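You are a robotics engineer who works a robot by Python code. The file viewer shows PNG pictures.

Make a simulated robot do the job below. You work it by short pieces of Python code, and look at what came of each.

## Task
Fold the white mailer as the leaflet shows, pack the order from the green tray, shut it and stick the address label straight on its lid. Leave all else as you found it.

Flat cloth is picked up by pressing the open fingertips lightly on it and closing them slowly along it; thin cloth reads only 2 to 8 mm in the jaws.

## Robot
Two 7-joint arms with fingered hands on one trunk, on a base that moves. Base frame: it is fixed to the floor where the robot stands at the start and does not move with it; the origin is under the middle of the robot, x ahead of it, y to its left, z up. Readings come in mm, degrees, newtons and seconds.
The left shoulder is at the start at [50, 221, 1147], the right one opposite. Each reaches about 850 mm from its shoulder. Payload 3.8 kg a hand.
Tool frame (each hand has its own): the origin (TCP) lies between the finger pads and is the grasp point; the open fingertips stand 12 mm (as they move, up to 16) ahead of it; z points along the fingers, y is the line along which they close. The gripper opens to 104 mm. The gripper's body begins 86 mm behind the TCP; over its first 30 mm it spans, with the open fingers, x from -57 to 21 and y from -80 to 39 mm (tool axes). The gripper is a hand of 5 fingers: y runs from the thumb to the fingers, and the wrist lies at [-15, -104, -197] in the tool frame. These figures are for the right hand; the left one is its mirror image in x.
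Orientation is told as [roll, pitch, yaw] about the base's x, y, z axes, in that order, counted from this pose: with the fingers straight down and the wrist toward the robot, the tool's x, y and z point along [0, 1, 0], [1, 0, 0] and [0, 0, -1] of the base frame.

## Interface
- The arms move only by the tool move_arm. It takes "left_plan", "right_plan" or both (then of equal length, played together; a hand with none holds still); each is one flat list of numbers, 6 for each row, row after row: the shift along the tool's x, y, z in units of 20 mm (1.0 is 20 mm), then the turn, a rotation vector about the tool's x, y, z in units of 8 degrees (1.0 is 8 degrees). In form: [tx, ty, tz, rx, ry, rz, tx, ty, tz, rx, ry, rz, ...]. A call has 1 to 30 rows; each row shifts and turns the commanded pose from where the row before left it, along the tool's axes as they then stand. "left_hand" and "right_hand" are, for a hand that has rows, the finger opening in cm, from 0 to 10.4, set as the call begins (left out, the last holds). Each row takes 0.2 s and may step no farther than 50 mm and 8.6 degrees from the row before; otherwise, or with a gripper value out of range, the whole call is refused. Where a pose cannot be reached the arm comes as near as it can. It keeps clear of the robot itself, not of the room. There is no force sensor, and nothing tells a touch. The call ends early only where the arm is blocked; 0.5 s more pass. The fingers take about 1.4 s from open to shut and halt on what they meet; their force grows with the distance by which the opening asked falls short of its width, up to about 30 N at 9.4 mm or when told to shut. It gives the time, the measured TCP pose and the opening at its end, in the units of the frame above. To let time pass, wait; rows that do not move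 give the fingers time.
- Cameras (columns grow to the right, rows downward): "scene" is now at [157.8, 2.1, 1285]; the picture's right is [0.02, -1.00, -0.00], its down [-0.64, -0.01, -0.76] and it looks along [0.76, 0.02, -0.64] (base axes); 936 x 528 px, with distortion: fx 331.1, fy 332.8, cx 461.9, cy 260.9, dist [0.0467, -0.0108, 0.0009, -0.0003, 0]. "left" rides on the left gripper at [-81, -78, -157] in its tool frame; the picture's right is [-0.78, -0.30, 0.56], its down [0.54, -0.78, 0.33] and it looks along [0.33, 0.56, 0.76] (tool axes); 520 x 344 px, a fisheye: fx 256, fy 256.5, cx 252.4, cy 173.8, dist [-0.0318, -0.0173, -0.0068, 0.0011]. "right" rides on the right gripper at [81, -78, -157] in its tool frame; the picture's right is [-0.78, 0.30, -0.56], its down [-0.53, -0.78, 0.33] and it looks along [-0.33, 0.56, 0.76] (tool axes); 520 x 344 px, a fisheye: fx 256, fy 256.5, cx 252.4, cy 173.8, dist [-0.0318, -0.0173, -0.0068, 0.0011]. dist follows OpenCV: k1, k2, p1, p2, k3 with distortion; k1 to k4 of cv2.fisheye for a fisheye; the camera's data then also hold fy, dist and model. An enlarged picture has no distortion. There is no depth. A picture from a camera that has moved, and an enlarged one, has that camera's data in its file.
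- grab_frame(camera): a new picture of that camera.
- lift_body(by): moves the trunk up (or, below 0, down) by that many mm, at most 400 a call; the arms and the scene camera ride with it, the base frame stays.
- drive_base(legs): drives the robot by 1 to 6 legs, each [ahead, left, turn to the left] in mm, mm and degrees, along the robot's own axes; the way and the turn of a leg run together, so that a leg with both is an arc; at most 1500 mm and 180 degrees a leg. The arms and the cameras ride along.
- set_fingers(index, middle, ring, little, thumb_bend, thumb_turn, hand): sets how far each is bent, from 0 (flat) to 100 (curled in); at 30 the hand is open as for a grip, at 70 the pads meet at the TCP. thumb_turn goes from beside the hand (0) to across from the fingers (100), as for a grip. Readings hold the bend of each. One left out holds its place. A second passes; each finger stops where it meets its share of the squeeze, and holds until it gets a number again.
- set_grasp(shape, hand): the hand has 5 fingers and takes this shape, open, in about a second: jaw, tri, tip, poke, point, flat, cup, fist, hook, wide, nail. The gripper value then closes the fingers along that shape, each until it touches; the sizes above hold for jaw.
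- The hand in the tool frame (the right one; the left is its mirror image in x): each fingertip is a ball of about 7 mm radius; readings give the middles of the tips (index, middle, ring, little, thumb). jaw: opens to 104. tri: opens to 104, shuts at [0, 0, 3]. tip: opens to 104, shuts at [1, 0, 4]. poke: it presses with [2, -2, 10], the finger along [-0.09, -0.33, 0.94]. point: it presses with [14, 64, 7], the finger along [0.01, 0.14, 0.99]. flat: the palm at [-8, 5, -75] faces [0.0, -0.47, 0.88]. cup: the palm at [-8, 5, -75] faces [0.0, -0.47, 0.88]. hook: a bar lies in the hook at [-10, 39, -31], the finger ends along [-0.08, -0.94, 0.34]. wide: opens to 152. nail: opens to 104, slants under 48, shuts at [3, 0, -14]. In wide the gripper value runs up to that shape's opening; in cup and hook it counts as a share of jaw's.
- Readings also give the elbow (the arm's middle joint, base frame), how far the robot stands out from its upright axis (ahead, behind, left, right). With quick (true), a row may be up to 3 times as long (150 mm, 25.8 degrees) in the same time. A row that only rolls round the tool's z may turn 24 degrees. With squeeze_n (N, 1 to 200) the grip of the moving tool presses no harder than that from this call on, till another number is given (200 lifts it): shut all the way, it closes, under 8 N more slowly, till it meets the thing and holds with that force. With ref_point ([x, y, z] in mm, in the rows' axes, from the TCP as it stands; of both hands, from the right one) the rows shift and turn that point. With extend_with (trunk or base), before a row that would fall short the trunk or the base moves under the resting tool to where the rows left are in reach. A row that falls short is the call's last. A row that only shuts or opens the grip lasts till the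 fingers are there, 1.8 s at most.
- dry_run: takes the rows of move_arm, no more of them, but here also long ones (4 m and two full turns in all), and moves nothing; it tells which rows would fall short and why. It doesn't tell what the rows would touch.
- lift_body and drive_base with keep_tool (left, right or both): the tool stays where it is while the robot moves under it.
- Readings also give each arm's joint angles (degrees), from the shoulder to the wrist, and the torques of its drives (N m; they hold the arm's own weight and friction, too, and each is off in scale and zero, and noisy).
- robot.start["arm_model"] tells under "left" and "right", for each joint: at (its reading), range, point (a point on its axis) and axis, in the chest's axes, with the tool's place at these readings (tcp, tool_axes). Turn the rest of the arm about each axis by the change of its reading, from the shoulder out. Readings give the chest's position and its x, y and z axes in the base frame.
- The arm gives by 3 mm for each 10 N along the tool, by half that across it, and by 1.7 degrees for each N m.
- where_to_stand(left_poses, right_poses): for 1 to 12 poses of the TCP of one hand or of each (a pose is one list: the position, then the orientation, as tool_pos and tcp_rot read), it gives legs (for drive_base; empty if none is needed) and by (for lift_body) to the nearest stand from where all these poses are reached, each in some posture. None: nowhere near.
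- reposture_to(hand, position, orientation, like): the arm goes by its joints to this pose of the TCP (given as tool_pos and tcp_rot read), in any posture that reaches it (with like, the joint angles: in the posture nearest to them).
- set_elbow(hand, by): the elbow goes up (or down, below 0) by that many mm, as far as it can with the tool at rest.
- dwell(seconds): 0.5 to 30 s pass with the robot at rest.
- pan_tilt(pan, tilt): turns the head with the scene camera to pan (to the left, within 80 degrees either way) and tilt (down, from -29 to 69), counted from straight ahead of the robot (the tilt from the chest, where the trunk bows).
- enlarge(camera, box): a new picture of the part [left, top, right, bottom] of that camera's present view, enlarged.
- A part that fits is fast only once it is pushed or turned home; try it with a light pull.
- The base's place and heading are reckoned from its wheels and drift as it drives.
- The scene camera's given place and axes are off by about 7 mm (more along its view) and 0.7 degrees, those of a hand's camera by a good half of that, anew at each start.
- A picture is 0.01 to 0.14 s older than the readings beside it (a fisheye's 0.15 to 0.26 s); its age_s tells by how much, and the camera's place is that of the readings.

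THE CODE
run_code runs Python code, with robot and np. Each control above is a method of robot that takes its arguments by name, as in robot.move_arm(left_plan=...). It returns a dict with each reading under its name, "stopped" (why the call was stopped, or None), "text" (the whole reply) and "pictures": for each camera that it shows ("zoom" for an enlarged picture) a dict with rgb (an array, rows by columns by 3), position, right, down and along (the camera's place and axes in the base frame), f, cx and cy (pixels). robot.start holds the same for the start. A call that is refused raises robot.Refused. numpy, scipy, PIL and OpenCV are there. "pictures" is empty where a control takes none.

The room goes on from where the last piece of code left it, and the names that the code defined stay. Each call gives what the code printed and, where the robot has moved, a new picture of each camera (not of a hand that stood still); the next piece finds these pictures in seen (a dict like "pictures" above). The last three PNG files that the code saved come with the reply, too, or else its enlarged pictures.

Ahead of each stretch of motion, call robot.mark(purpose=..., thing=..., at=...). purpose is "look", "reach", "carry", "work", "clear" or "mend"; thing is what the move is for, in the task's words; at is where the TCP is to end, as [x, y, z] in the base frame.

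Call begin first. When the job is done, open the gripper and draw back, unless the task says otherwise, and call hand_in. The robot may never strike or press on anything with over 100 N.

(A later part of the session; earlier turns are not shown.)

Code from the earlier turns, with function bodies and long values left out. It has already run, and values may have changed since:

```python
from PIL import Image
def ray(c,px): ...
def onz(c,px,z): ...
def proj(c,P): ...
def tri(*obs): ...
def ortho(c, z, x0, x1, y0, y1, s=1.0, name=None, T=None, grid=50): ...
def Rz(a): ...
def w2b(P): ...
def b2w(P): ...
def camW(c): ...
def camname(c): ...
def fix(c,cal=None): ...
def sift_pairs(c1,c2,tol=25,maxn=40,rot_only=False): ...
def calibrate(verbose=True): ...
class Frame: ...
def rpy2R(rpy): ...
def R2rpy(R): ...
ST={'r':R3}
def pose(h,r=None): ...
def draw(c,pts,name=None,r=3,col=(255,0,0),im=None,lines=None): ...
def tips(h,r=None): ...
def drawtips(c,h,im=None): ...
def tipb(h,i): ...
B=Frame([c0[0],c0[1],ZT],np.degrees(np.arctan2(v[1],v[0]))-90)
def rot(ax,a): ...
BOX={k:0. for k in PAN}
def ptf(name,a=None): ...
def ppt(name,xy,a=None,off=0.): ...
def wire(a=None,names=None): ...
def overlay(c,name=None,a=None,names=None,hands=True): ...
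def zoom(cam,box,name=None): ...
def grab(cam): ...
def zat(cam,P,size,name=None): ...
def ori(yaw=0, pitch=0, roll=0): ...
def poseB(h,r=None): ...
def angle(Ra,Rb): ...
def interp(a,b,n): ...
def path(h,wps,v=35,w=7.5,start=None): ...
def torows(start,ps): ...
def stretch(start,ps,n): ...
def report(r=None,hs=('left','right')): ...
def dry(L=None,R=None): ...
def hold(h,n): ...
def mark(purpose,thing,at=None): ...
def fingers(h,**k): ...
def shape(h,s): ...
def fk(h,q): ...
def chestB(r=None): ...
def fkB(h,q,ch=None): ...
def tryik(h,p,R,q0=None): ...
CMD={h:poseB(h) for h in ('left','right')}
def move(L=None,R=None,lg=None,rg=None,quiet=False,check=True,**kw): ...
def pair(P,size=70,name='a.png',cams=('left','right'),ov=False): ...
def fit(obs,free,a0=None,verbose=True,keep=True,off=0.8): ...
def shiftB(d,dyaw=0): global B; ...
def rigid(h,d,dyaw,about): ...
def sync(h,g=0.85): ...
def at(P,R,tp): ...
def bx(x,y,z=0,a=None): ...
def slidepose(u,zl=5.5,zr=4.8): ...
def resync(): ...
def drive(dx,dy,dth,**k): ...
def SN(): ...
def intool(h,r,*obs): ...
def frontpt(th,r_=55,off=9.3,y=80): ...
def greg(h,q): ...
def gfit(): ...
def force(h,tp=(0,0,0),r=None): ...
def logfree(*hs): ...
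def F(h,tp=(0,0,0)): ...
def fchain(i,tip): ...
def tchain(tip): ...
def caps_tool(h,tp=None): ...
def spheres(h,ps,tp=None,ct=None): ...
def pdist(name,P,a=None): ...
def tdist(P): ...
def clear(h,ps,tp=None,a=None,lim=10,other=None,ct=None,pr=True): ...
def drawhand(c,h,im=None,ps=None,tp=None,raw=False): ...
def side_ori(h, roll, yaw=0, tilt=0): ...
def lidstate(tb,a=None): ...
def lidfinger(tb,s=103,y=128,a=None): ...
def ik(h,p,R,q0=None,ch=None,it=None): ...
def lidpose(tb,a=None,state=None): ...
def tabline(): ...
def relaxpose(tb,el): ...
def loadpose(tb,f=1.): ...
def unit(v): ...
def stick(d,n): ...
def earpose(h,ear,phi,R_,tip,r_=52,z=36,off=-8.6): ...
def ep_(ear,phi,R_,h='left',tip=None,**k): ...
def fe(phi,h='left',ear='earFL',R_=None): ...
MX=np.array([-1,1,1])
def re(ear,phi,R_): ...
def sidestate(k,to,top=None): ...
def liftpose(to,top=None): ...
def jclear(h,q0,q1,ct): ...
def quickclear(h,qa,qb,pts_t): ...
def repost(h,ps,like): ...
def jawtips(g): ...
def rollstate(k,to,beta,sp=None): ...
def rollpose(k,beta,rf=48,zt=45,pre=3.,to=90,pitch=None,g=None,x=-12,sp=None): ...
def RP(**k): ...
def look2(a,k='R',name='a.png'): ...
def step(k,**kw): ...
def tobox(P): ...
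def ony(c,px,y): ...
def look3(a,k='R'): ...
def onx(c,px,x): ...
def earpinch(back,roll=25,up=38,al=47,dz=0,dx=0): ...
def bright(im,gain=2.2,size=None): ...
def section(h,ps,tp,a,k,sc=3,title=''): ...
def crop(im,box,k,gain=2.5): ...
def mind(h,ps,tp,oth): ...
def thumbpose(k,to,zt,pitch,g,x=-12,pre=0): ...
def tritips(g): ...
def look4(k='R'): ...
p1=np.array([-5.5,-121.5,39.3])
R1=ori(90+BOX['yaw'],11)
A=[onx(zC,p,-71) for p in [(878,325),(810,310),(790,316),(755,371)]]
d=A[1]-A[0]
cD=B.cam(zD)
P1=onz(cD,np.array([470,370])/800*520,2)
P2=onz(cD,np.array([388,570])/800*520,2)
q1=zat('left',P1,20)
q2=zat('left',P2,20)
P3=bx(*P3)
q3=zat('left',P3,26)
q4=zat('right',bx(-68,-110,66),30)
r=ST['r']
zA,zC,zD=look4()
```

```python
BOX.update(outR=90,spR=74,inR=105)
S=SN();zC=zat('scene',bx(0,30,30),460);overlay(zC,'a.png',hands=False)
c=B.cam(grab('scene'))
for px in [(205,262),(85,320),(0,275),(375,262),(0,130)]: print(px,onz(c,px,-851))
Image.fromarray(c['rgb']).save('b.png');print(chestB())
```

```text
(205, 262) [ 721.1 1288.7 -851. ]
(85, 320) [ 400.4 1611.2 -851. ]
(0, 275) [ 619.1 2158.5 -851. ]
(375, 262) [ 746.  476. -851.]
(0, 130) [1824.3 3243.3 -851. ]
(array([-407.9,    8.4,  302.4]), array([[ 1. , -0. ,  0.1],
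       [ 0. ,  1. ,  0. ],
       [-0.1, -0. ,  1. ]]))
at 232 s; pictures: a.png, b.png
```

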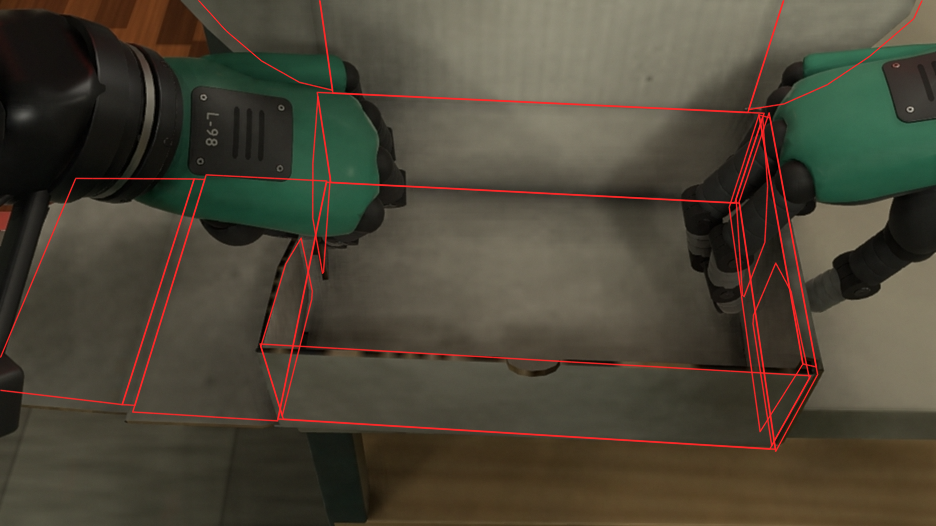

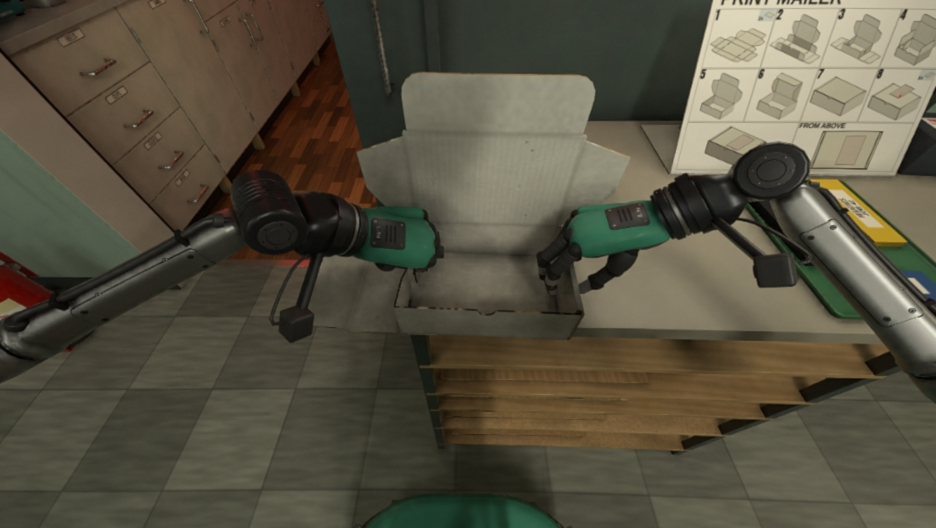

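```python
def Lpose(to,beta,pitch,g,rf=36,x=-12,yaw=0,gap=0):
    a=rollstate('L',to,beta);Fp=ppt('inL',(x,189+rf),a,off=-8.4-gap);R_=ori(-90+BOX['yaw']+yaw,pitch)
    return at(Fp,R_,[0,jawtips(g)[0][1],4]),a
G=66
pre,_=Lpose(-4,0,76,G,gap=14)
yw=-90+BOX['yaw']
Wl=[(np.array([20,98,92.]),CMD['left'][1]),(np.array([0,190,80.]),rot((0,1,0),-16)@ori(yw,28)),(np.array([-8,285,30.]),rot((0,1,0),-4)@ori(yw,55)),(np.array([-5,295,-45.]),ori(yw,72)),(pre[0]+[0,35,0],pre[1]),pre]
PLa=path('left',Wl,v=45,w=8)
LIFT=[Lpose(to,b,p,G) for to,b,p in [(0,0,77),(8,6,78),(17,13,78),(27,20,78),(37,25,78),(47,28,78),(57,30,78),(66,30,77),(74,30,76),(81,30,75)]]
q=ST['r']['left_joint angles'];aD=dict(BOX);aD['outL']=-4
for ps in PLa:
    q=tryik('left',ps[0],ps[1],q);clear('left',ps,tritips(G)*MX,aD,lim=12)
for ps,a in LIFT:
    q=tryik('left',ps[0],ps[1],q);clear('left',ps,tritips(G)*MX,a,lim=12)
print(dry(L=PLa))
```

```text
left [27.7 95.6 60.1] q [ 46  55 -45 129  65 -59 -39] err 0.0 0.0 elbow [-248.  459.  162.] wrist [-58. 201. 238.]
   left 
left [20. 98. 92.] q [ 49  56 -43 132  68 -62 -37] err 0.0 0.0 elbow [-243.  463.  174.] wrist [-66. 203. 270.]
   left 
left [ 15. 121.  89.] q [ 42  62 -37 129  85 -56 -50] err 0.0 0.0 elbow [-274.  483.  185.] wrist [-54. 249. 259.]
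   left 
left [ 10. 144.  86.] q [ 34  66 -29 125 101 -54 -64] err 0.0 0.0 elbow [-297.  493.  190.] wrist [-41. 294. 244.]
   left 
left [  5. 167.  83.] q [ 26  66 -21 119 114 -59 -77] err 0.0 0.0 elbow [-313.  493.  181.] wrist [-27. 335. 227.]
   left 
left [  0. 190.  80.] q [ 20  62 -13 112 122 -68 -85] err 0.0 0.0 elbow [-321.  485.  161.] wrist [-14. 374. 206.]
   left 
left [ -2.  213.8  67.5] q [ 15  56  -8 104 126 -76 -89] err 0.0 0.0 elbow [-327.  472.  136.] wrist [ -6. 411. 172.]
   left 
left [ -4.  237.5  55. ] q [ 15  51  -5  95 129 -85 -92] err 0.0 0.0 elbow [-327.  457.  116.] wrist [  2. 446. 136.]
   left 
left [ -6.  261.2  42.5] q [ 16  48  -4  86 133 -93 -95] err 0.0 0.0 elbow [-320.  446.  105.] wrist [  8. 477.  98.]
   left 
left [ -8. 285.  30.] q [  20   46   -6   74  137 -100  -97] err 0.0 0.0 elbow [-307.  438.  101.] wrist [ 13. 506.  59.]
   left 
left [ -7.  288.3   5. ] q [  23   43  -10   64  139 -105 -102] err 0.0 0.0 elbow [-292.  426.   93.] wrist [ 15. 511.  12.]
   left 
left [ -6.  291.7 -20. ] q [  28   39  -16   51  142 -111 -107] err 0.0 0.0 elbow [-270.  411.   90.] wrist [ 17. 514. -36.]
   left 
left [ -5. 295. -45.] q [  39   42  -46   36  163 -114 -118] err 2.6 1.4 elbow [-238.  411.  110.] wrist [ 12. 513. -78.]
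   left 
left [  5.7 261.7 -67. ] q [  40   35  -47   30  163 -114 -121] err 5.9 3.1 elbow [-224.  383.   96.] wrist [  16.  477. -109.]
   left inL/middle2 9, inL/middle3 9, inL/index3 11, inL/index2 12
left [  5.7 226.7 -67. ] q [  42   31  -49   29  163 -114 -122] err 0.6 0.3 elbow [-215.  366.   90.] wrist [  27.  443. -120.]
   left inL/middle2 -7, inL/middle1 -6, inL/index1 -2, inL/index2 -2, inL/middle3 3, inL/index3 6
left [  5.8 227.9 -45.6] q [  34   31  -28   38  150 -112 -114] err 0.0 0.0 elbow [-238.  370.   77.] wrist [  28.  443. -103.]
   left inL/index2 -9, inL/middle2 -8, inL/index3 -7, inL/middle3 -7, inL/index1 -2, inL/middle1 2, inL/ring1 5, inL/ring2 6
left [  5.7 227.4 -26.2] q [  30   30  -18   46  146 -111 -108] err 0.0 0.0 elbow [-253.  370.   68.] wrist [ 28. 441. -87.]
   left inL/middle2 -9, inL/middle3 -6, inL/index2 -4, inL/index3 -3, inL/middle1 -0, inL/index1 1
left [  5.6 223.1  -4.3] q [  26   29  -12   54  144 -108 -102] err 0.0 0.0 elbow [-269.  370.   61.] wrist [ 28. 437. -65.]
   left inL/middle2 -3, inL/middle3 -2, inL/index2 0, inL/index3 0, inL/middle1 5, inL/index1 8
left [  5.2 213.2  17.9] q [  23   28   -7   62  143 -105  -98] err 0.0 0.0 elbow [-281.  367.   54.] wrist [ 28. 427. -43.]
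   left inL/middle3 -0, inL/index3 0, inL/middle2 1, inL/index2 4
left [  4.8 199.6  36.2] q [  21   26   -4   69  141 -102  -94] err 0.0 0.0 elbow [-290.  360.   47.] wrist [ 27. 414. -25.]
   left inL/middle3 0, inL/index3 0, inL/middle2 5, inL/index2 8
left [  4.2 183.8  50.5] q [ 19  24  -2  74 139 -99 -91] err 0.0 0.0 elbow [-295.  351.   41.] wrist [ 27. 398. -11.]
   left inL/middle3 0, inL/index3 0, inL/middle2 9, inL/index2 11
left [  3.6 166.2  61.2] q [ 18  22  -1  78 137 -97 -88] err 0.0 0.0 elbow [-299.  341.   36.] wrist [ 26. 380.   0.]
   left inL/middle3 0, inL/index3 0, inL/middle2 11
left [  3.1 150.8  68. ] q [ 17  21  -1  81 135 -95 -87] err 0.0 0.0 elbow [-302.  334.   32.] wrist [ 26. 366.  11.]
   left inL/middle3 0, inL/index3 0
left [  2.6 136.5  71.8] q [ 17  19  -1  84 133 -93 -86] err 0.0 0.0 elbow [-303.  328.   29.] wrist [ 25. 352.  18.]
   left inL/middle3 0, inL/index3 0
left [  2.1 123.8  73.5] q [ 17  19  -1  86 131 -91 -85] err 0.0 0.0 elbow [-304.  324.   28.] wrist [ 25. 341.  24.]
   left inL/index3 0, inL/middle3 0
left hand would fall short: row 13, 14 (row 13: joint 6 at its end (1 is at the shoulder); short by 6.0 mm and 1.0 degrees; another posture of the arm reaches the last pose; with extend_with the robot looks for a place from which the rows are in reach)
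left fingertips at the last pose, as now bent (base frame): [[683.0, 1191.0, 785.0], [699.0, 1186.0, 786.0], [715.0, 1183.0, 786.0], [734.0, 1185.0, 789.0], [690.0, 1193.0, 774.0]]
at 232 s; pictures: scene
```

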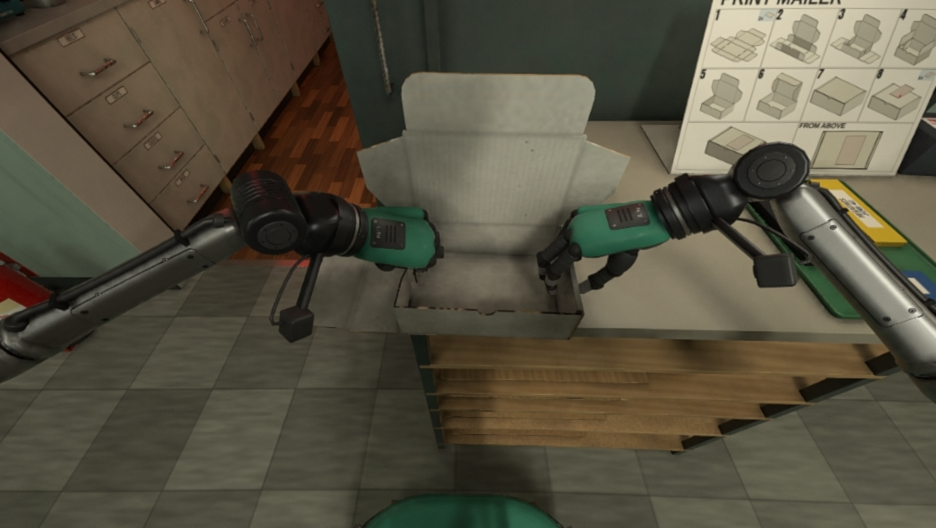

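```python
pre,_=Lpose(-4,0,82,G,gap=20,yaw=32,rf=34)
far=(pre[0]+Rz(-60)@np.array([-72,0,6.]),ori(yw+32,76))
Wl=[(np.array([20,98,92.]),CMD['left'][1]),(np.array([-10,190,80.]),rot((0,1,0),-14)@ori(yw+8,26)),(np.array([-30,280,30.]),rot((0,1,0),-3)@ori(yw+20,52)),far]
PLa=path('left',Wl,v=45,w=8)
PLb=path('left',[pre],v=36,start=far)
LIFT=[Lpose(to,b,p,G,yaw=y_,rf=34,gap=gp) for to,b,p,y_,gp in [(0,0,82,32,8),(8,6,81,30,5),(17,13,80,27,2),(27,20,79,23,0),(37,25,78,19,0),(47,28,78,15,0),(57,30,78,11,0),(66,30,77,7,0),(74,30,76,3,0),(81,30,75,0,0)]]
q=ST['r']['left_joint angles']
for ps in PLa+PLb:
    q=tryik('left',ps[0],ps[1],q);clear('left',ps,tritips(G if ps is not PLa[-1] else 104)*MX,aD,lim=12)
for ps,a in LIFT:
    q=tryik('left',ps[0],ps[1],q);clear('left',ps,tritips(G)*MX,a,lim=12)
Rh=ori(87+BOX['yaw'],0)
Wr=[(np.array([-5,-119,90.]),CMD['right'][1]),(np.array([0,-60,86.]),Rh),(np.array([3,-32,45.]),Rh),(np.array([3,-32,14.]),Rh,16),(np.array([3,-32,3.]),Rh,6)]
PRa=path('right',Wr,v=30)
q=ST['r']['right_joint angles']
for ps in PRa:
    q=tryik('right',ps[0],ps[1],q);clear('right',ps,tritips(40),aD,lim=12)
print(len(PLa),len(PRa),dry(L=PLa+PLb,R=PRa))
```

```text
left [27.7 95.6 60.1] q [ 46  55 -45 129  65 -59 -39] err 0.0 0.0 elbow [-248.  459.  162.] wrist [-58. 201. 238.]
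   left 
left [20. 98. 92.] q [ 49  56 -43 132  68 -62 -37] err 0.0 0.0 elbow [-243.  463.  174.] wrist [-66. 203. 270.]
   left 
left [ 12.5 121.   89. ] q [ 42  63 -37 130  83 -54 -46] err 0.0 0.0 elbow [-277.  485.  188.] wrist [-60. 247. 258.]
   left 
left [  5. 144.  86.] q [ 33  69 -30 128  99 -49 -58] err 0.0 0.0 elbow [-306.  500.  202.] wrist [-55. 290. 244.]
   left 
left [ -2.5 167.   83. ] q [ 21  72 -19 124 114 -50 -72] err 0.0 0.0 elbow [-329.  505.  205.] wrist [-50. 332. 227.]
   left 
left [-10. 190.  80.] q [  9  67  -6 119 122 -58 -79] err 0.0 0.0 elbow [-348.  498.  180.] wrist [-46. 371. 207.]
   left 
left [-15.  212.5  67.5] q [ -1  58   5 115 124 -64 -83] err 0.0 0.0 elbow [-374.  480.  143.] wrist [-54. 406. 173.]
   left 
left [-20. 235.  55.] q [ -5  50  11 110 125 -71 -86] err 0.0 0.0 elbow [-392.  456.  111.] wrist [-64. 438. 138.]
   left 
left [-25.  257.5  42.5] q [ -6  42  15 104 127 -77 -88] err 0.0 0.0 elbow [-402.  432.   86.] wrist [-74. 467. 102.]
   left 
left [-30. 280.  30.] q [ -6  37  19  98 128 -83 -89] err 0.0 0.0 elbow [-405.  412.   69.] wrist [-86. 494.  66.]
   left 
left [-31.4 280.3   5.5] q [ -6  30  20  93 128 -86 -94] err 0.0 0.0 elbow [-407.  384.   49.] wrist [-98. 493.  19.]
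   left 
left [-32.8 280.7 -19.1] q [ -5  25  20  87 129 -89 -99] err 0.0 0.0 elbow [-406.  360.   36.] wrist [-110.  490.  -28.]
   left 
left [-34.2 281.  -43.6] q [  -3   20   21   79  130  -92 -104] err 0.0 0.0 elbow [-399.  341.   26.] wrist [-121.  485.  -75.]
   left inL/index3 7
left [-35.6 281.3 -68.1] q [   0   17   21   70  132  -96 -110] err 0.0 0.0 elbow [-388.  326.   20.] wrist [-131.  476. -122.]
   left inL/index3 7
left [-23.6 260.5 -70.1] q [   2   15   20   68  132  -96 -111] err 0.0 0.0 elbow [-377.  314.   16.] wrist [-118.  454. -131.]
   left inL/index2 10, inL/index3 11
left [-11.6 239.8 -72.1] q [   4   13   18   66  131  -96 -113] err 0.0 0.0 elbow [-366.  303.   13.] wrist [-105.  431. -141.]
   left inL/middle2 5, inL/index2 6, inL/middle3 7, inL/index1 8, inL/index3 10
left [  0.4 219.  -74.1] q [   6   10   17   64  131  -96 -115] err 0.0 0.0 elbow [-354.  291.   11.] wrist [ -92.  408. -150.]
   left inL/middle1 0, inL/middle2 1, inL/index1 6, inL/index2 7, inL/middle3 10
left [  0.5 221.2 -54.6] q [   4   10   18   70  131  -94 -111] err 0.0 0.0 elbow [-364.  290.   10.] wrist [ -91.  410. -131.]
   left inL/middle2 -7, inL/middle1 -6, inL/index1 -4, inL/index2 -3, inL/middle3 -1, inL/index3 2
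left [  0.5 223.4 -32.1] q [   3   11   18   75  130  -92 -106] err 0.0 0.0 elbow [-368.  294.   11.] wrist [ -85.  417. -104.]
   left inL/middle2 -2, inL/index1 -0, inL/middle1 -0, inL/index2 -0, inL/middle3 0, inL/index3 1
left [  0.5 220.   -7.4] q [   3   12   18   80  130  -91 -101] err 0.0 0.0 elbow [-369.  298.   12.] wrist [-76. 419. -76.]
   left inL/index2 -0, inL/index3 0, inL/middle2 1, inL/middle3 2, inL/index1 5, inL/middle1 6
left [  0.6 210.4  16.2] q [  4  13  17  84 130 -91 -96] err 0.0 0.0 elbow [-366.  304.   13.] wrist [-62. 415. -49.]
   left inL/index3 -2, inL/index2 1, inL/middle3 2, inL/middle2 4
left [  0.7 198.2  34.4] q [  5  14  15  87 129 -90 -92] err 0.0 0.0 elbow [-359.  308.   15.] wrist [-48. 408. -27.]
   left inL/index3 -2, inL/middle3 3, inL/index2 5, inL/middle2 7
left [  1.  183.   48.6] q [  7  15  12  88 129 -91 -90] err 0.0 0.0 elbow [-349.  310.   16.] wrist [-33. 395. -13.]
   left inL/index3 -2, inL/middle3 2, inL/index2 8, inL/middle2 10
left [  1.3 165.9  59.2] q [  9  15  10  88 129 -91 -88] err 0.0 0.0 elbow [-339.  311.   17.] wrist [-17. 380.  -2.]
   left inL/index3 -1, inL/middle3 2, inL/index2 10
left [  1.5 151.   66. ] q [ 12  16   6  88 129 -91 -86] err 0.0 0.0 elbow [-327.  314.   19.] wrist [ -2. 367.   9.]
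   left inL/index3 -1, inL/middle3 1
left [  1.9 137.   69.9] q [ 14  17   3  86 129 -92 -85] err 0.0 0.0 elbow [-314.  317.   23.] wrist [ 13. 354.  16.]
   left inL/index3 -0, inL/middle3 1
left [  2.1 124.5  71.6] q [ 17  17   0  85 129 -93 -84] err 0.0 0.0 elbow [-304.  319.   26.] wrist [ 25. 341.  22.]
   left inL/index3 0, inL/middle3 0
right [  -5.2 -119.5   68.2] q [ 31  50 -20 117  95 -80 -46] err 0.0 0.0 elbow [-256. -426.  129.] wrist [   5. -260.  242.]
   right 
right [  -5. -119.   90.] q [ 35  52 -21 117  98 -80 -44] err 0.0 0.0 elbow [-248. -432.  142.] wrist [   5. -260.  264.]
   right 
right [ -2.5 -89.5  88. ] q [ 44  49 -31 118  91 -81 -35] err 0.0 0.0 elbow [-219. -418.  147.] wrist [   5. -213.  274.]
   right spR/thumb3 3, inR/thumb3 3, outR/thumb3 6
right [  0. -60.  86.] q [ 52  44 -40 118  84 -82 -27] err 0.0 0.0 elbow [-188. -399.  155.] wrist [   6. -165.  283.]
   right 
right [  1.5 -46.   65.5] q [ 53  44 -45 117  82 -79 -27] err 0.0 0.0 elbow [-185. -395.  153.] wrist [   7. -151.  263.]
   right 
right [  3. -32.  45.] q [ 53  42 -49 115  80 -76 -27] err 0.0 0.0 elbow [-183. -388.  148.] wrist [   9. -137.  242.]
   right 
right [  3.  -32.   29.5] q [ 52  43 -50 114  79 -73 -28] err 0.0 0.0 elbow [-186. -391.  147.] wrist [   9. -137.  227.]
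   right 
right [  3. -32.  14.] q [ 52  43 -52 114  79 -71 -29] err 0.0 0.0 elbow [-189. -392.  145.] wrist [   9. -137.  211.]
   right base/index3 1, base/middle3 1, base/thumb3 1, table/index3 3, table/middle3 3, table/thumb3 3
right [  3.  -32.    8.5] q [ 52  44 -53 113  79 -70 -29] err 0.0 0.0 elbow [-190. -393.  146.] wrist [   9. -137.  206.]
   right base/index3 -5, base/middle3 -5, base/thumb3 -4, table/index3 -3, table/middle3 -3, table/thumb3 -2, base/middle2 7, base/index2 8, table/middle2 9
right [  3. -32.   3.] q [ 52  44 -54 113  79 -69 -30] err 0.0 0.0 elbow [-190. -394.  146.] wrist [   9. -137.  200.]
   right base/thumb3 -8, table/index3 -8, table/middle3 -8, table/thumb3 -8, base/index3 -6, base/middle3 -6, base/middle2 1, base/index2 2, table/middle2 3
14 10 every row is in reach
left fingertips at the last pose, as now bent (base frame): [[678.0, 1183.0, 779.0], [693.0, 1187.0, 779.0], [709.0, 1192.0, 779.0], [724.0, 1205.0, 781.0], [682.0, 1186.0, 767.0]]
right fingertips at the last pose, as now bent (base frame): [[590.0, 978.0, 849.0], [606.0, 969.0, 848.0], [607.0, 937.0, 902.0], [616.0, 930.0, 914.0], [578.0, 935.0, 849.0]]
at 232 s; pictures: scene
```

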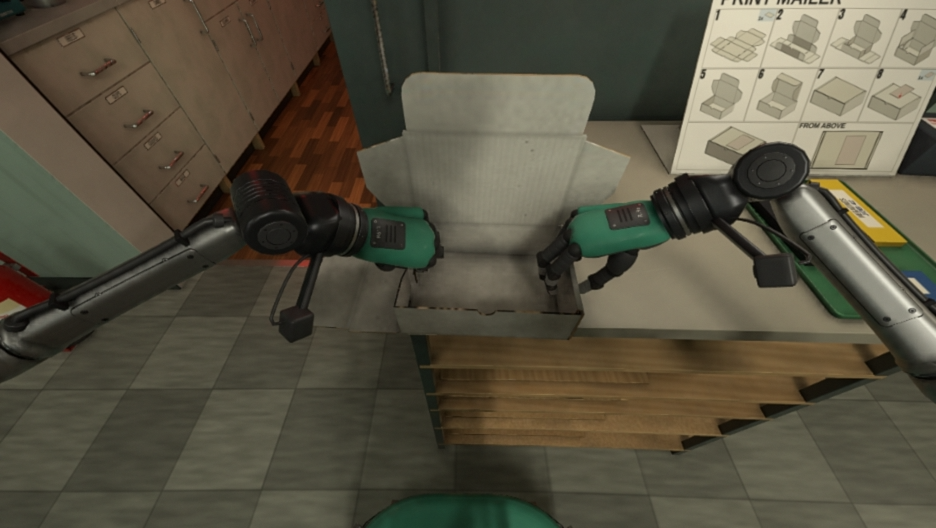

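```python
far=(far[0]+[0,8,-4],far[1]);Wl[2]=(Wl[2][0]+[0,6,0],Wl[2][1]);Wl[-1]=far
PLa=[CMD['left']]*2+path('left',Wl,v=45,w=8)
Wr[0]=(np.array([-5,-119,96.]),CMD['right'][1]);Wr[1]=(np.array([0,-60,94.]),Rh)
PRa=path('right',Wr,v=26)
mark('reach','mailer left side panel (left hand) and base (right hand)',far[0])
move(L=PLa,R=PRa,lg=6.6,rg=4.4,squeeze_n=20,quiet=True)
shape('left','tri')
print(poseB('left')[0],poseB('right')[0],force('right'),ST['r']['left_joint angles'],ST['r']['left_elbow'])
```

```text
left tri 101.4 [31.0, 31.0, 92.0, 92.0, 33.0, 97.0] [[-8.9, 57.7, 2.3], [9.6, 56.8, 3.7], [26.1, -7.5, -49.3], [37.1, -9.2, -54.9], [-0.4, -59.4, 1.9]] None
[-39.8 290.5 -72.4] [  1.6 -31.6  12.9] [  1.6   1.3 -25. ] [-1.9, 25.0, 12.0, 66.5, 143.2, -93.9, -115.7] [381.8, 1470.2, 890.6]
at 237 s; pictures: scene, right, left
```

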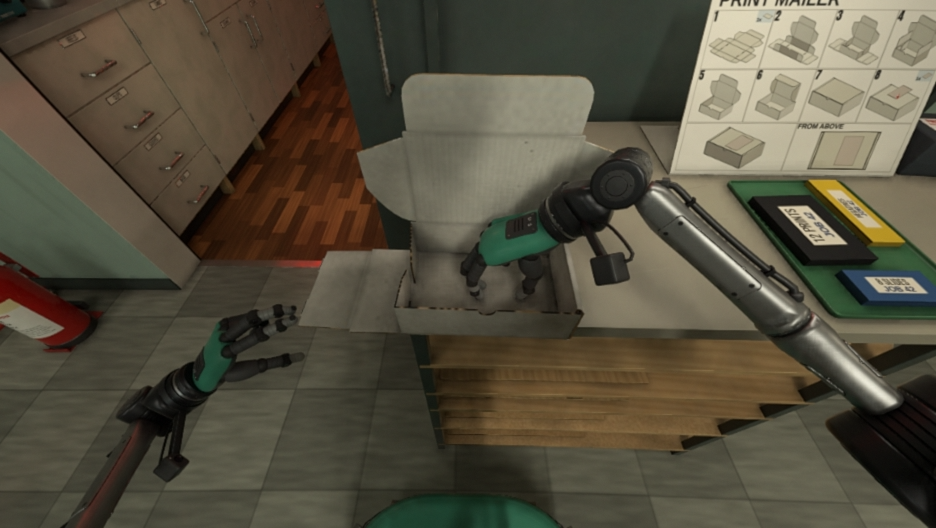

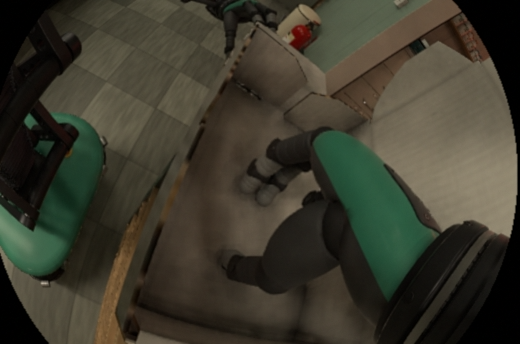

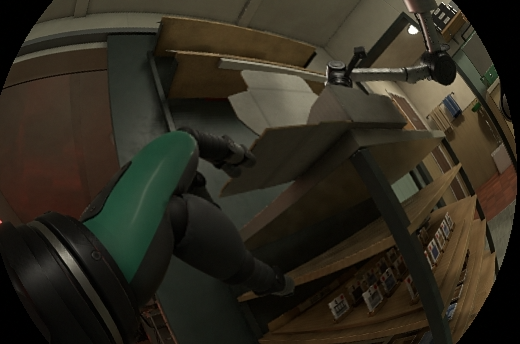

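```python
zC=zat('scene',bx(0,60,70),620);overlay(zC,'a.png')
zD=zat('scene',bx(0,-106,30),130);bright(zD['rgb'],2).save('b.png')
zA=zat('right',bx(38,-106,4),70);bright(zA['rgb'],2,(800,800)).save('c.png')
```

```text
at 237 s; pictures: a.png, b.png, c.png
```

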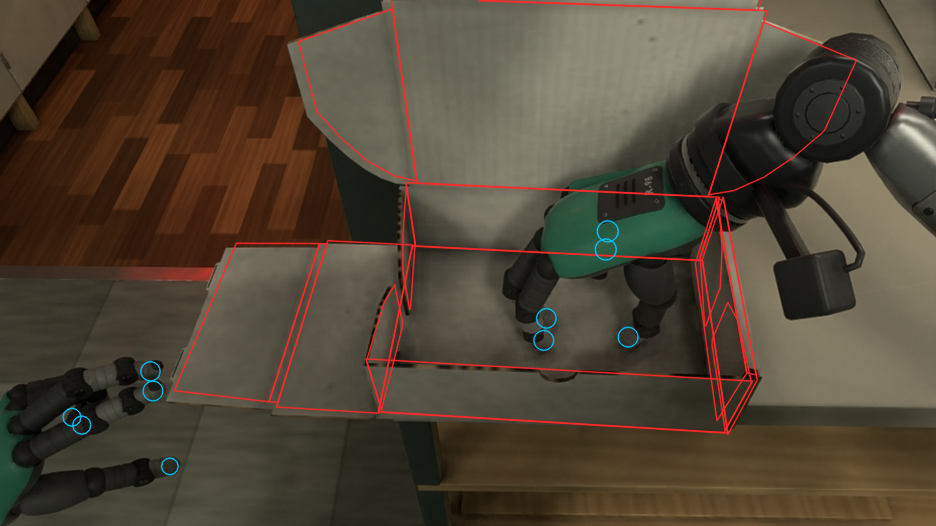

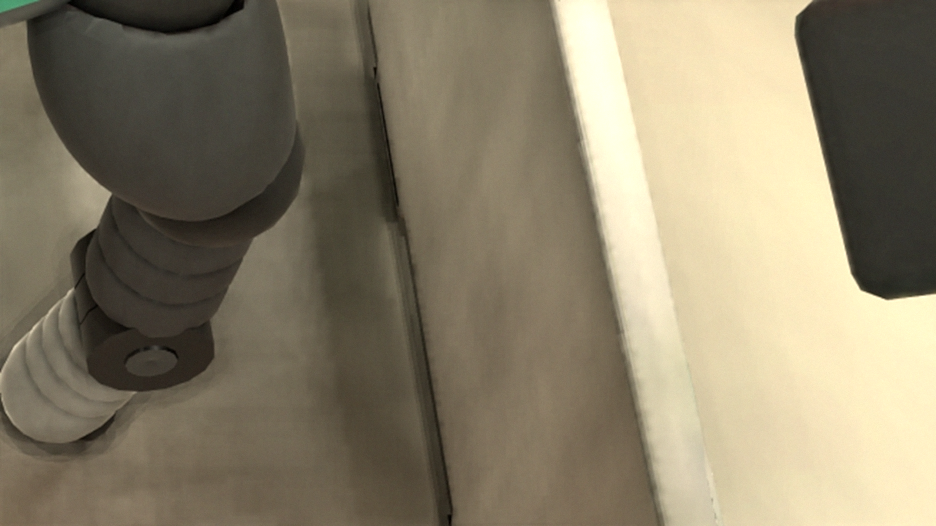

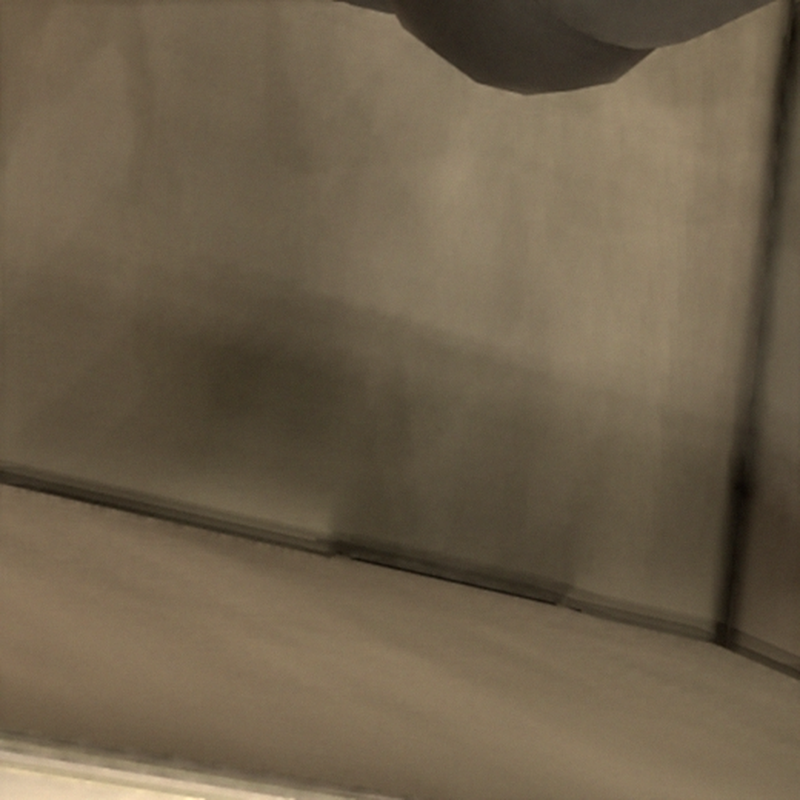

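```python
BOX['back']=89.3
for beta,rf,zt in [(30,34,42),(55,34,42),(80,33,42),(105,31,42),(130,29,42),(150,28,41),(165,27,41),(179,26,41)]:
    ps,g,a,pt=rollpose('L',beta=beta,rf=rf,zt=zt,pre=1.5);print(beta,ps[0],'g %.0f p %.0f'%(g,pt));clear('left',ps,tritips(g)*MX,a,lim=7,other=spheres('right',poseB('right')))
PLb=path('left',[pre],v=30)+[p for p,a in LIFT]
mark('work','mailer left side wall (fold up)',LIFT[-1][0][0])
move(L=PLb,lg=6.6,quiet=True);print(poseB('left')[0]-CMD['left'][0],force('left'),force('right'),ST['r']['left_fingertips'])
```

```text
30 [  1.5 106.4  77.5] g 54 p 74
   left outL/thumb3 -0, inL/index3 0, inL/middle3 0, earFL/thumb3 5
55 [ 1.2 98.6 74.4] g 52 p 60
   left outL/thumb3 -0, inL/index3 0, inL/middle3 0, earFL/thumb3 5
80 [ 1.1 93.5 68.6] g 47 p 47
   left outL/thumb3 -1, inL/index3 0, inL/middle3 0, earFL/thumb3 5
105 [ 1.  91.8 61.7] g 39 p 34
   left outL/thumb3 -1, inL/index3 0, inL/middle3 0, earFL/thumb3 5
130 [ 1.  92.9 55.3] g 29 p 23
   left outL/thumb3 -1, inL/index3 0, inL/middle3 0, earFL/thumb3 5
150 [ 1.1 95.4 50.5] g 21 p 15
   left outL/thumb3 -1, inL/index3 0, inL/middle3 0, earFL/thumb3 4, spL/ring2 6, inL/ring2 6
165 [ 1.2 97.9 48.2] g 14 p 9
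   left outL/thumb3 -1, inL/index3 0, inL/middle3 0, earFL/thumb3 4, spL/ring2 5, inL/ring2 5, outL/ring2 6, spL/ring3 7, inL/ring3 7
179 [  1.3 100.7  46.9] g 8 p 4
   left outL/thumb3 -1, inL/index3 0, inL/middle3 0, earFL/index3 1, earFL/middle3 2, outL/thumb2 2, spL/thumb2 3, earBL/middle3 3, earFL/thumb3 4
[-1.9  0.6 -0.2] [-0.  -1.8 -0.1] [  1.8   2.4 -25.1] [[-8.9, 39.2, 3.8], [8.9, 40.0, 4.2], [25.1, -7.3, -54.8], [36.5, -7.7, -63.3], [0.0, -41.2, 3.8]]
at 241 s; pictures: scene, left
```

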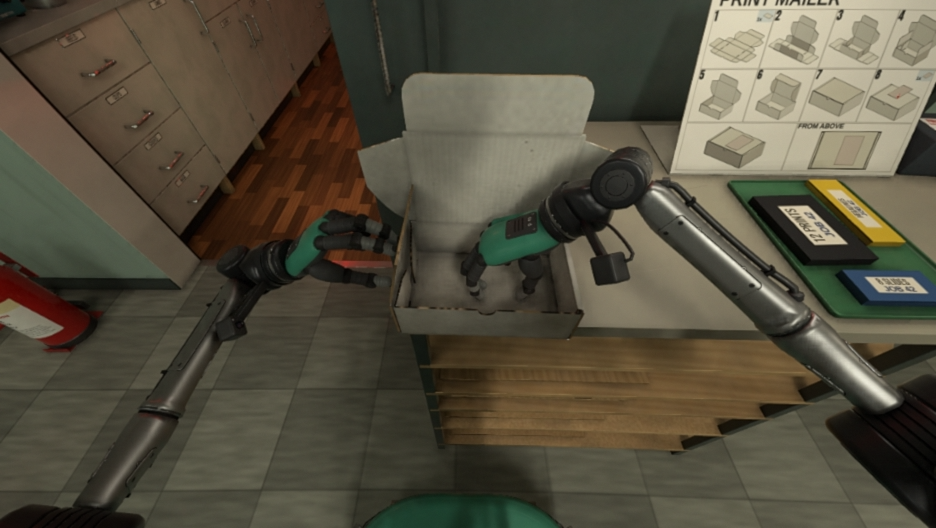

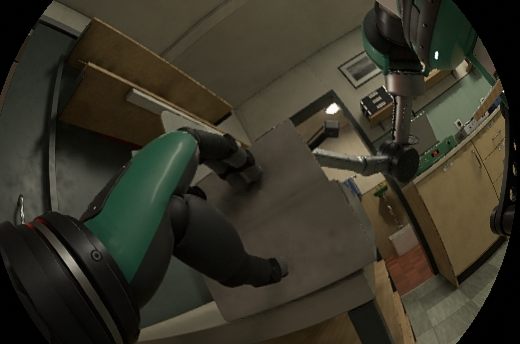

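```python
a=LIFT[-1][1];zC=zat('scene',bx(0,100,60),380);overlay(zC,'a.png',a)
zA=zat('right',bx(0,108,60),240);Image.fromarray(overlay(zA,None,a)).resize((900,900)).save('b.png')
```

```text
at 241 s; pictures: a.png, b.png
```

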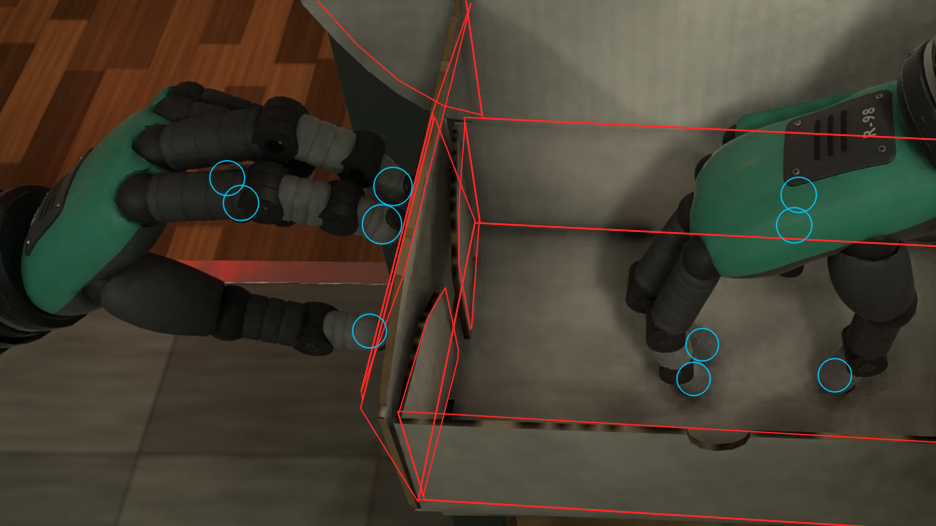

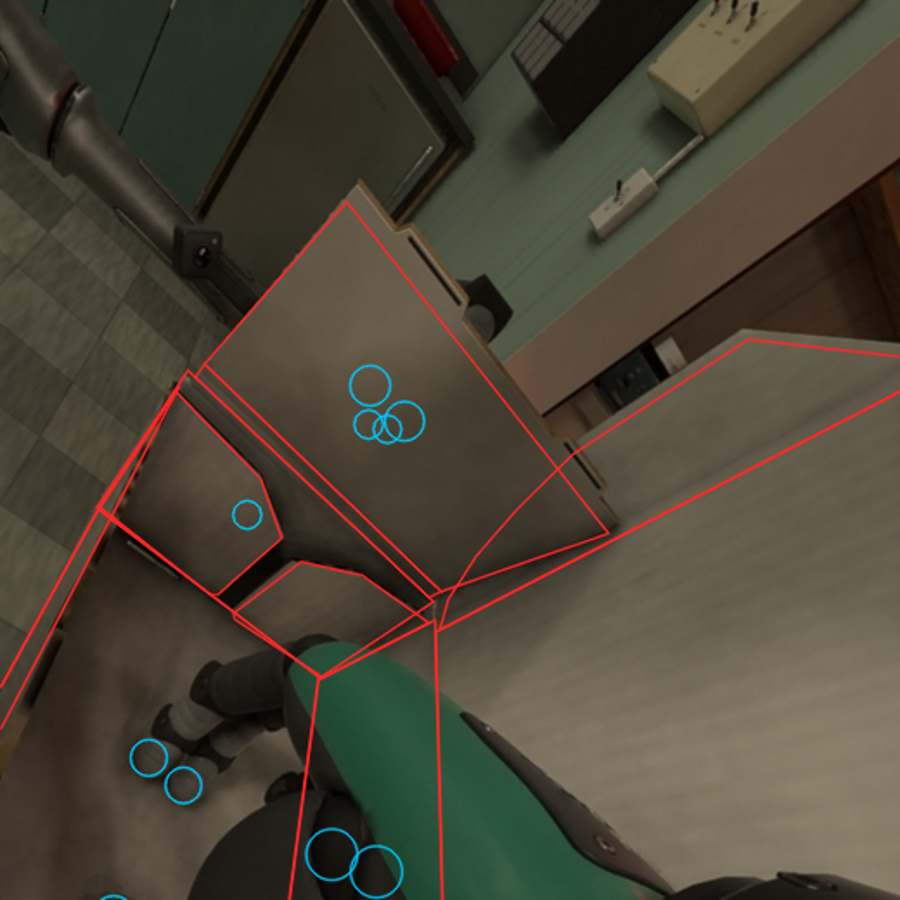

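```python
STL=[(30,34,42),(55,34,42),(80,33,42),(105,31,42),(130,29,42),(150,28,41)]
for b in (70,85,100,115,130): clear('right',poseB('right'),None,rollstate('L',90,b),lim=25) if False else print(b,min(v for k,v in clear('right',poseB('right'),None,rollstate('L',90,b),lim=60,pr=False).items() if k[0]=='inL'))
mark('work','mailer left inner side panel (roll in)',rollpose('L',beta=150,rf=28,zt=41)[0][0])
def stages(k,ST_,pre=1.5):
    h='right' if k=='R' else 'left';P=[rollpose(k,beta=b,rf=rf,zt=zt,pre=pre) for b,rf,zt in ST_]
    rows=path(h,[p[0] for p in P],v=10,w=7.5);g=P[-1][1]/10
    r=move(**({'R':rows,'rg':g} if k=='R' else {'L':rows,'lg':g}),quiet=True);print(ST_[-1],'g',round(g,1),r[h+'_finger_gap'],poseB(h)[0]-CMD[h][0],force(h));return P[-1][2]
a=stages('L',STL[:2]);a=stages('L',STL[2:4]);a=stages('L',STL[4:5])
```

```text
70 34.75814597790657
85 22.884575902901872
100 14.91483491645333
115 14.797631755720246
130 27.61181538541613
(55, 34, 42) g 5.2 44.8 [-1.9  6.2 -0.6] [-0.1 -7.3 -0.7]
(105, 31, 42) g 3.9 41.0 [-2.1  2.6  0.9] [-0.  -5.1 -5.5]
(130, 29, 42) g 2.9 34.6 [-1.7  1.7  0.9] [ 0.7 -1.8 -4.2]
at 244 s; pictures: scene, left
```

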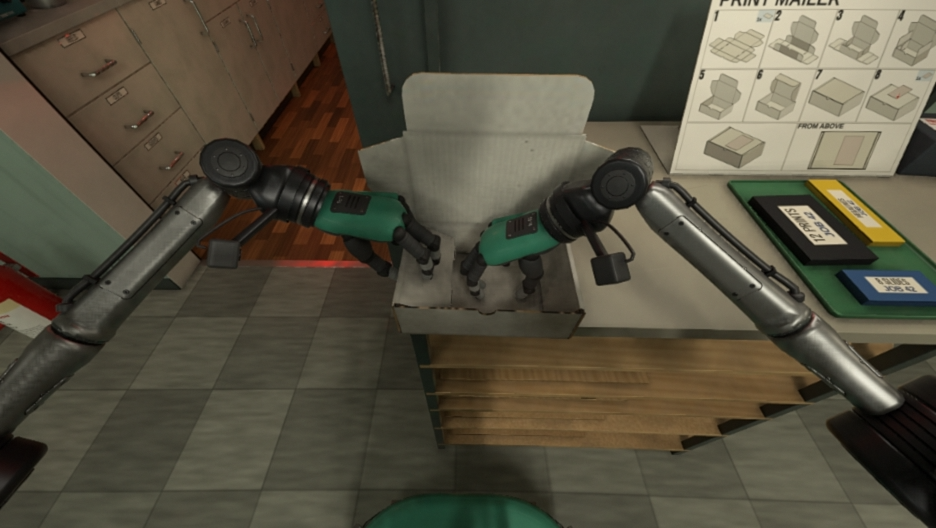

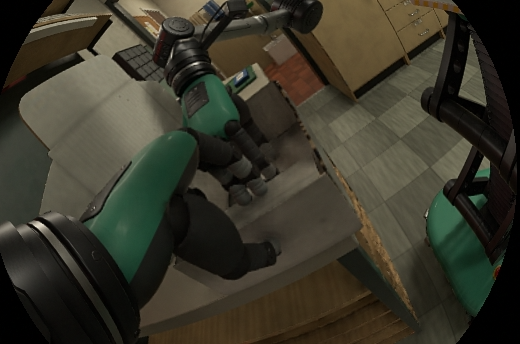

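```python
q5=zat('left',bx(-71,110,68),50);zA=zat('right',bx(0,100,45),190);Image.fromarray(np.hstack([np.array(bright(q5['rgb'],1.6,(800,800))),np.array(bright(zA['rgb'],1.8,(800,800)))])).save('b.png')
q3=zat('scene',bx(-71,110,70),50,'a.png')
```

```text
at 245 s; pictures: b.png, a.png
```

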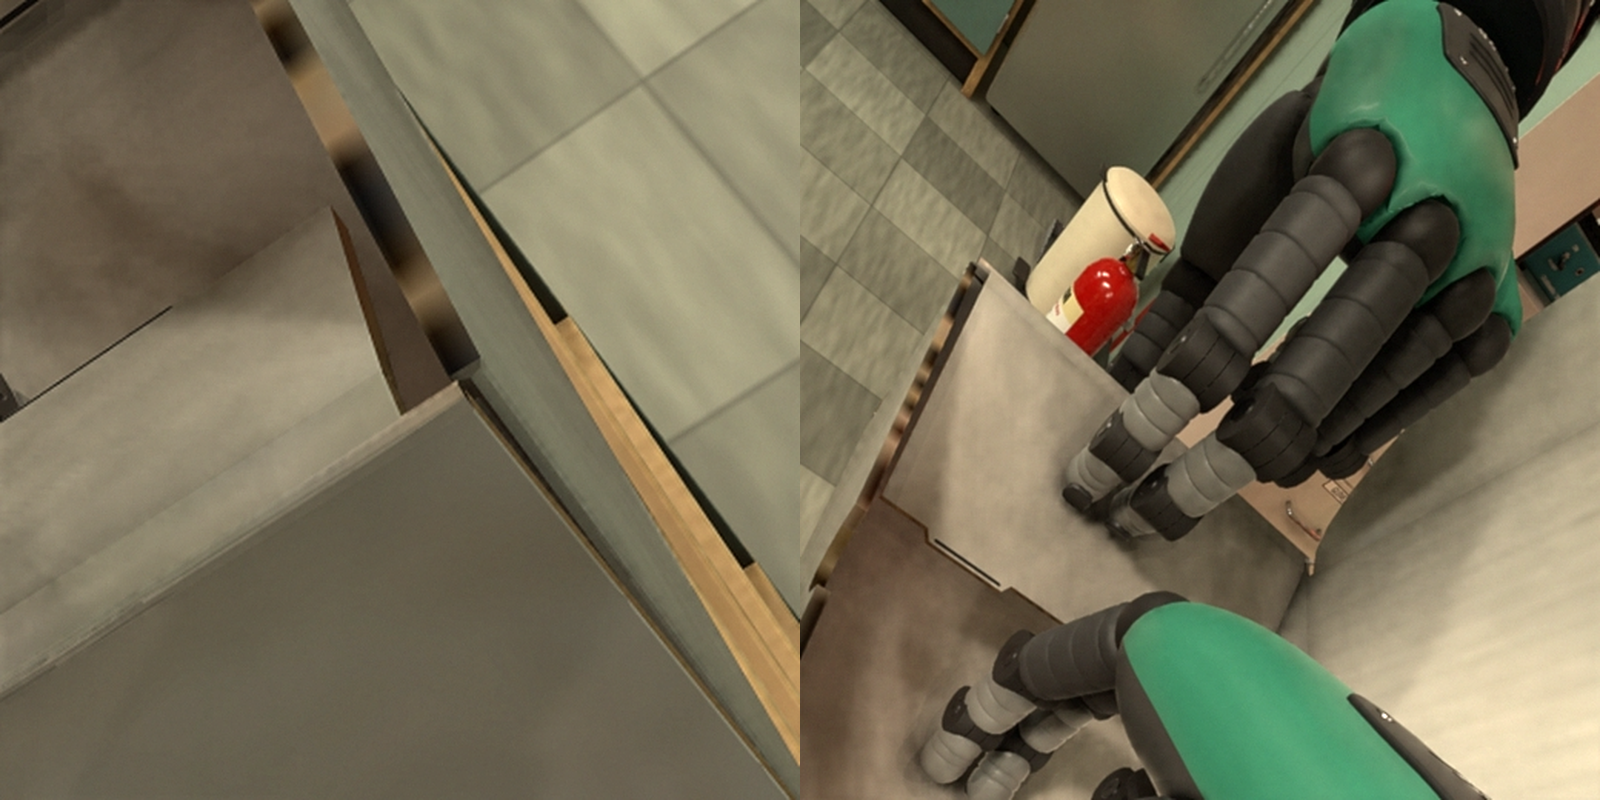

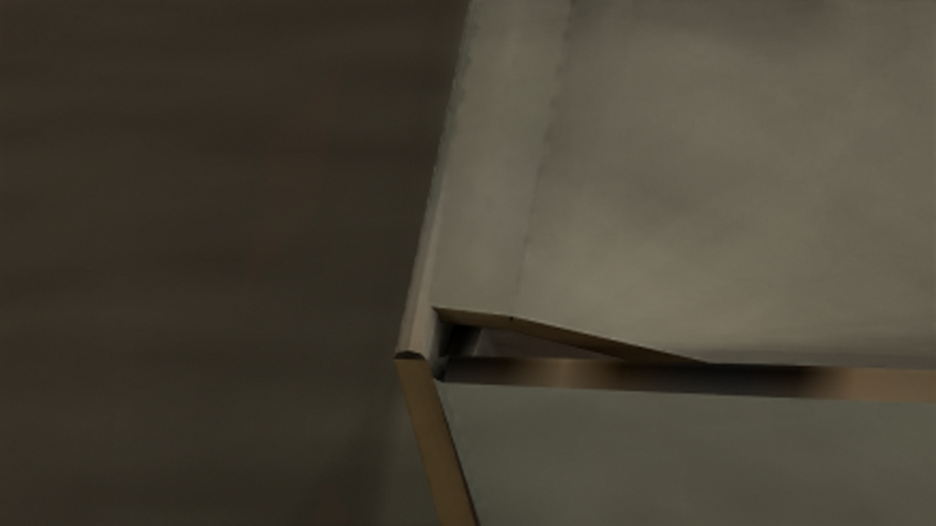

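```python
def stages(k,ST_,pre=1.5,g=None,extra=0,**kw):
    h='right' if k=='R' else 'left';P=[rollpose(k,beta=b,sp=sp,rf=rf,zt=zt,pre=pre) for b,sp,rf,zt in ST_]
    rows=path(h,[p[0] for p in P],v=10,w=7.5);rows+=[rows[-1]]*extra;g=P[-1][1]/10 if g is None else g
    r=move(**({'R':rows,'rg':g} if k=='R' else {'L':rows,'lg':g}),quiet=True,**kw);print(ST_[-1],'g',round(g,1),r[h+'_finger_gap'],poseB(h)[0],poseB(h)[0]-CMD[h][0],force(h));return P[-1][2]
mark('work','mailer left inner side panel (tabs into slots)',rollpose('L',beta=179,sp=85,rf=25,zt=39)[0][0])
a=stages('L',[(145,98,27,41),(158,95,26,40)],squeeze_n=30)
a=stages('L',[(170,80,26,39),(179,85,25,39)],g=0,extra=2,pre=0.5)
print(ST['r']['left_fingertips'])
```

```text
(158, 95, 26, 40) g 1.7 32.3 [ 0.5 97.6 50.4] [-0.7  0.6  1.9] [ 0.5  1.4 -4.8]
(179, 85, 25, 39) g 0 30.6 [ -1.  100.2  48.1] [-2.3 -1.6  1.5] [-0.2  3.4 -4.3]
[[-8.3, 23.0, 4.2], [9.7, 23.1, 2.7], [24.1, -7.1, -58.5], [35.6, -8.0, -64.3], [-2.0, -18.5, 2.4]]
at 247 s; pictures: scene, left
```

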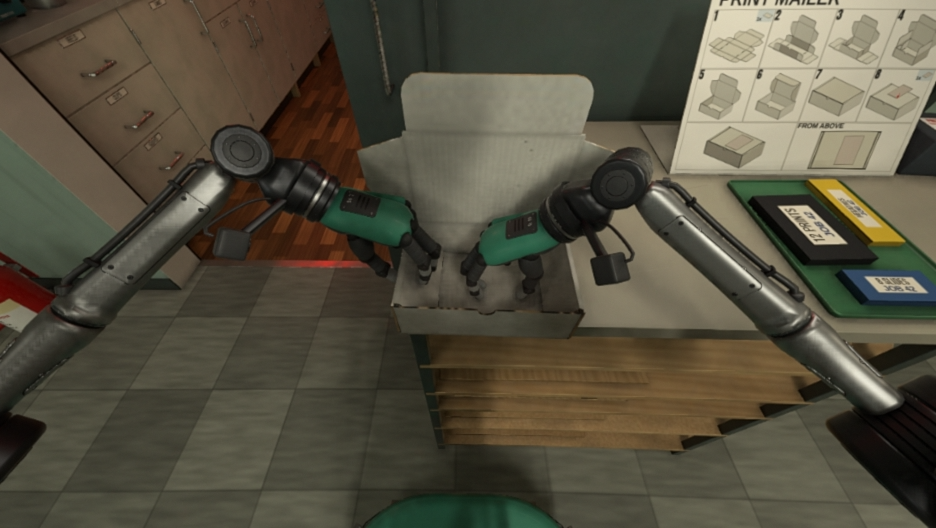

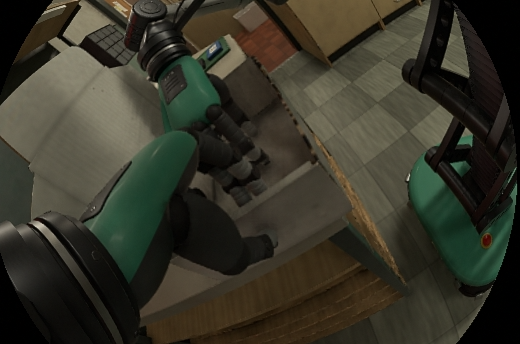

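```python
def look5():
    zD=zat('right',bx(-30,106,4),80);zA=zat('right',bx(-10,108,40),140)
    Image.fromarray(np.hstack([np.array(bright(zA['rgb'],2,(800,800))),np.array(bright(zD['rgb'],2.5,(800,800)))])).save('a.png')
    zC=zat('scene',bx(-22,108,4),70);bright(zC['rgb'],2.5).save('b.png');return zA,zC,zD
zA,zC,zD=look5()
```

```text
at 250 s; pictures: a.png, b.png
```

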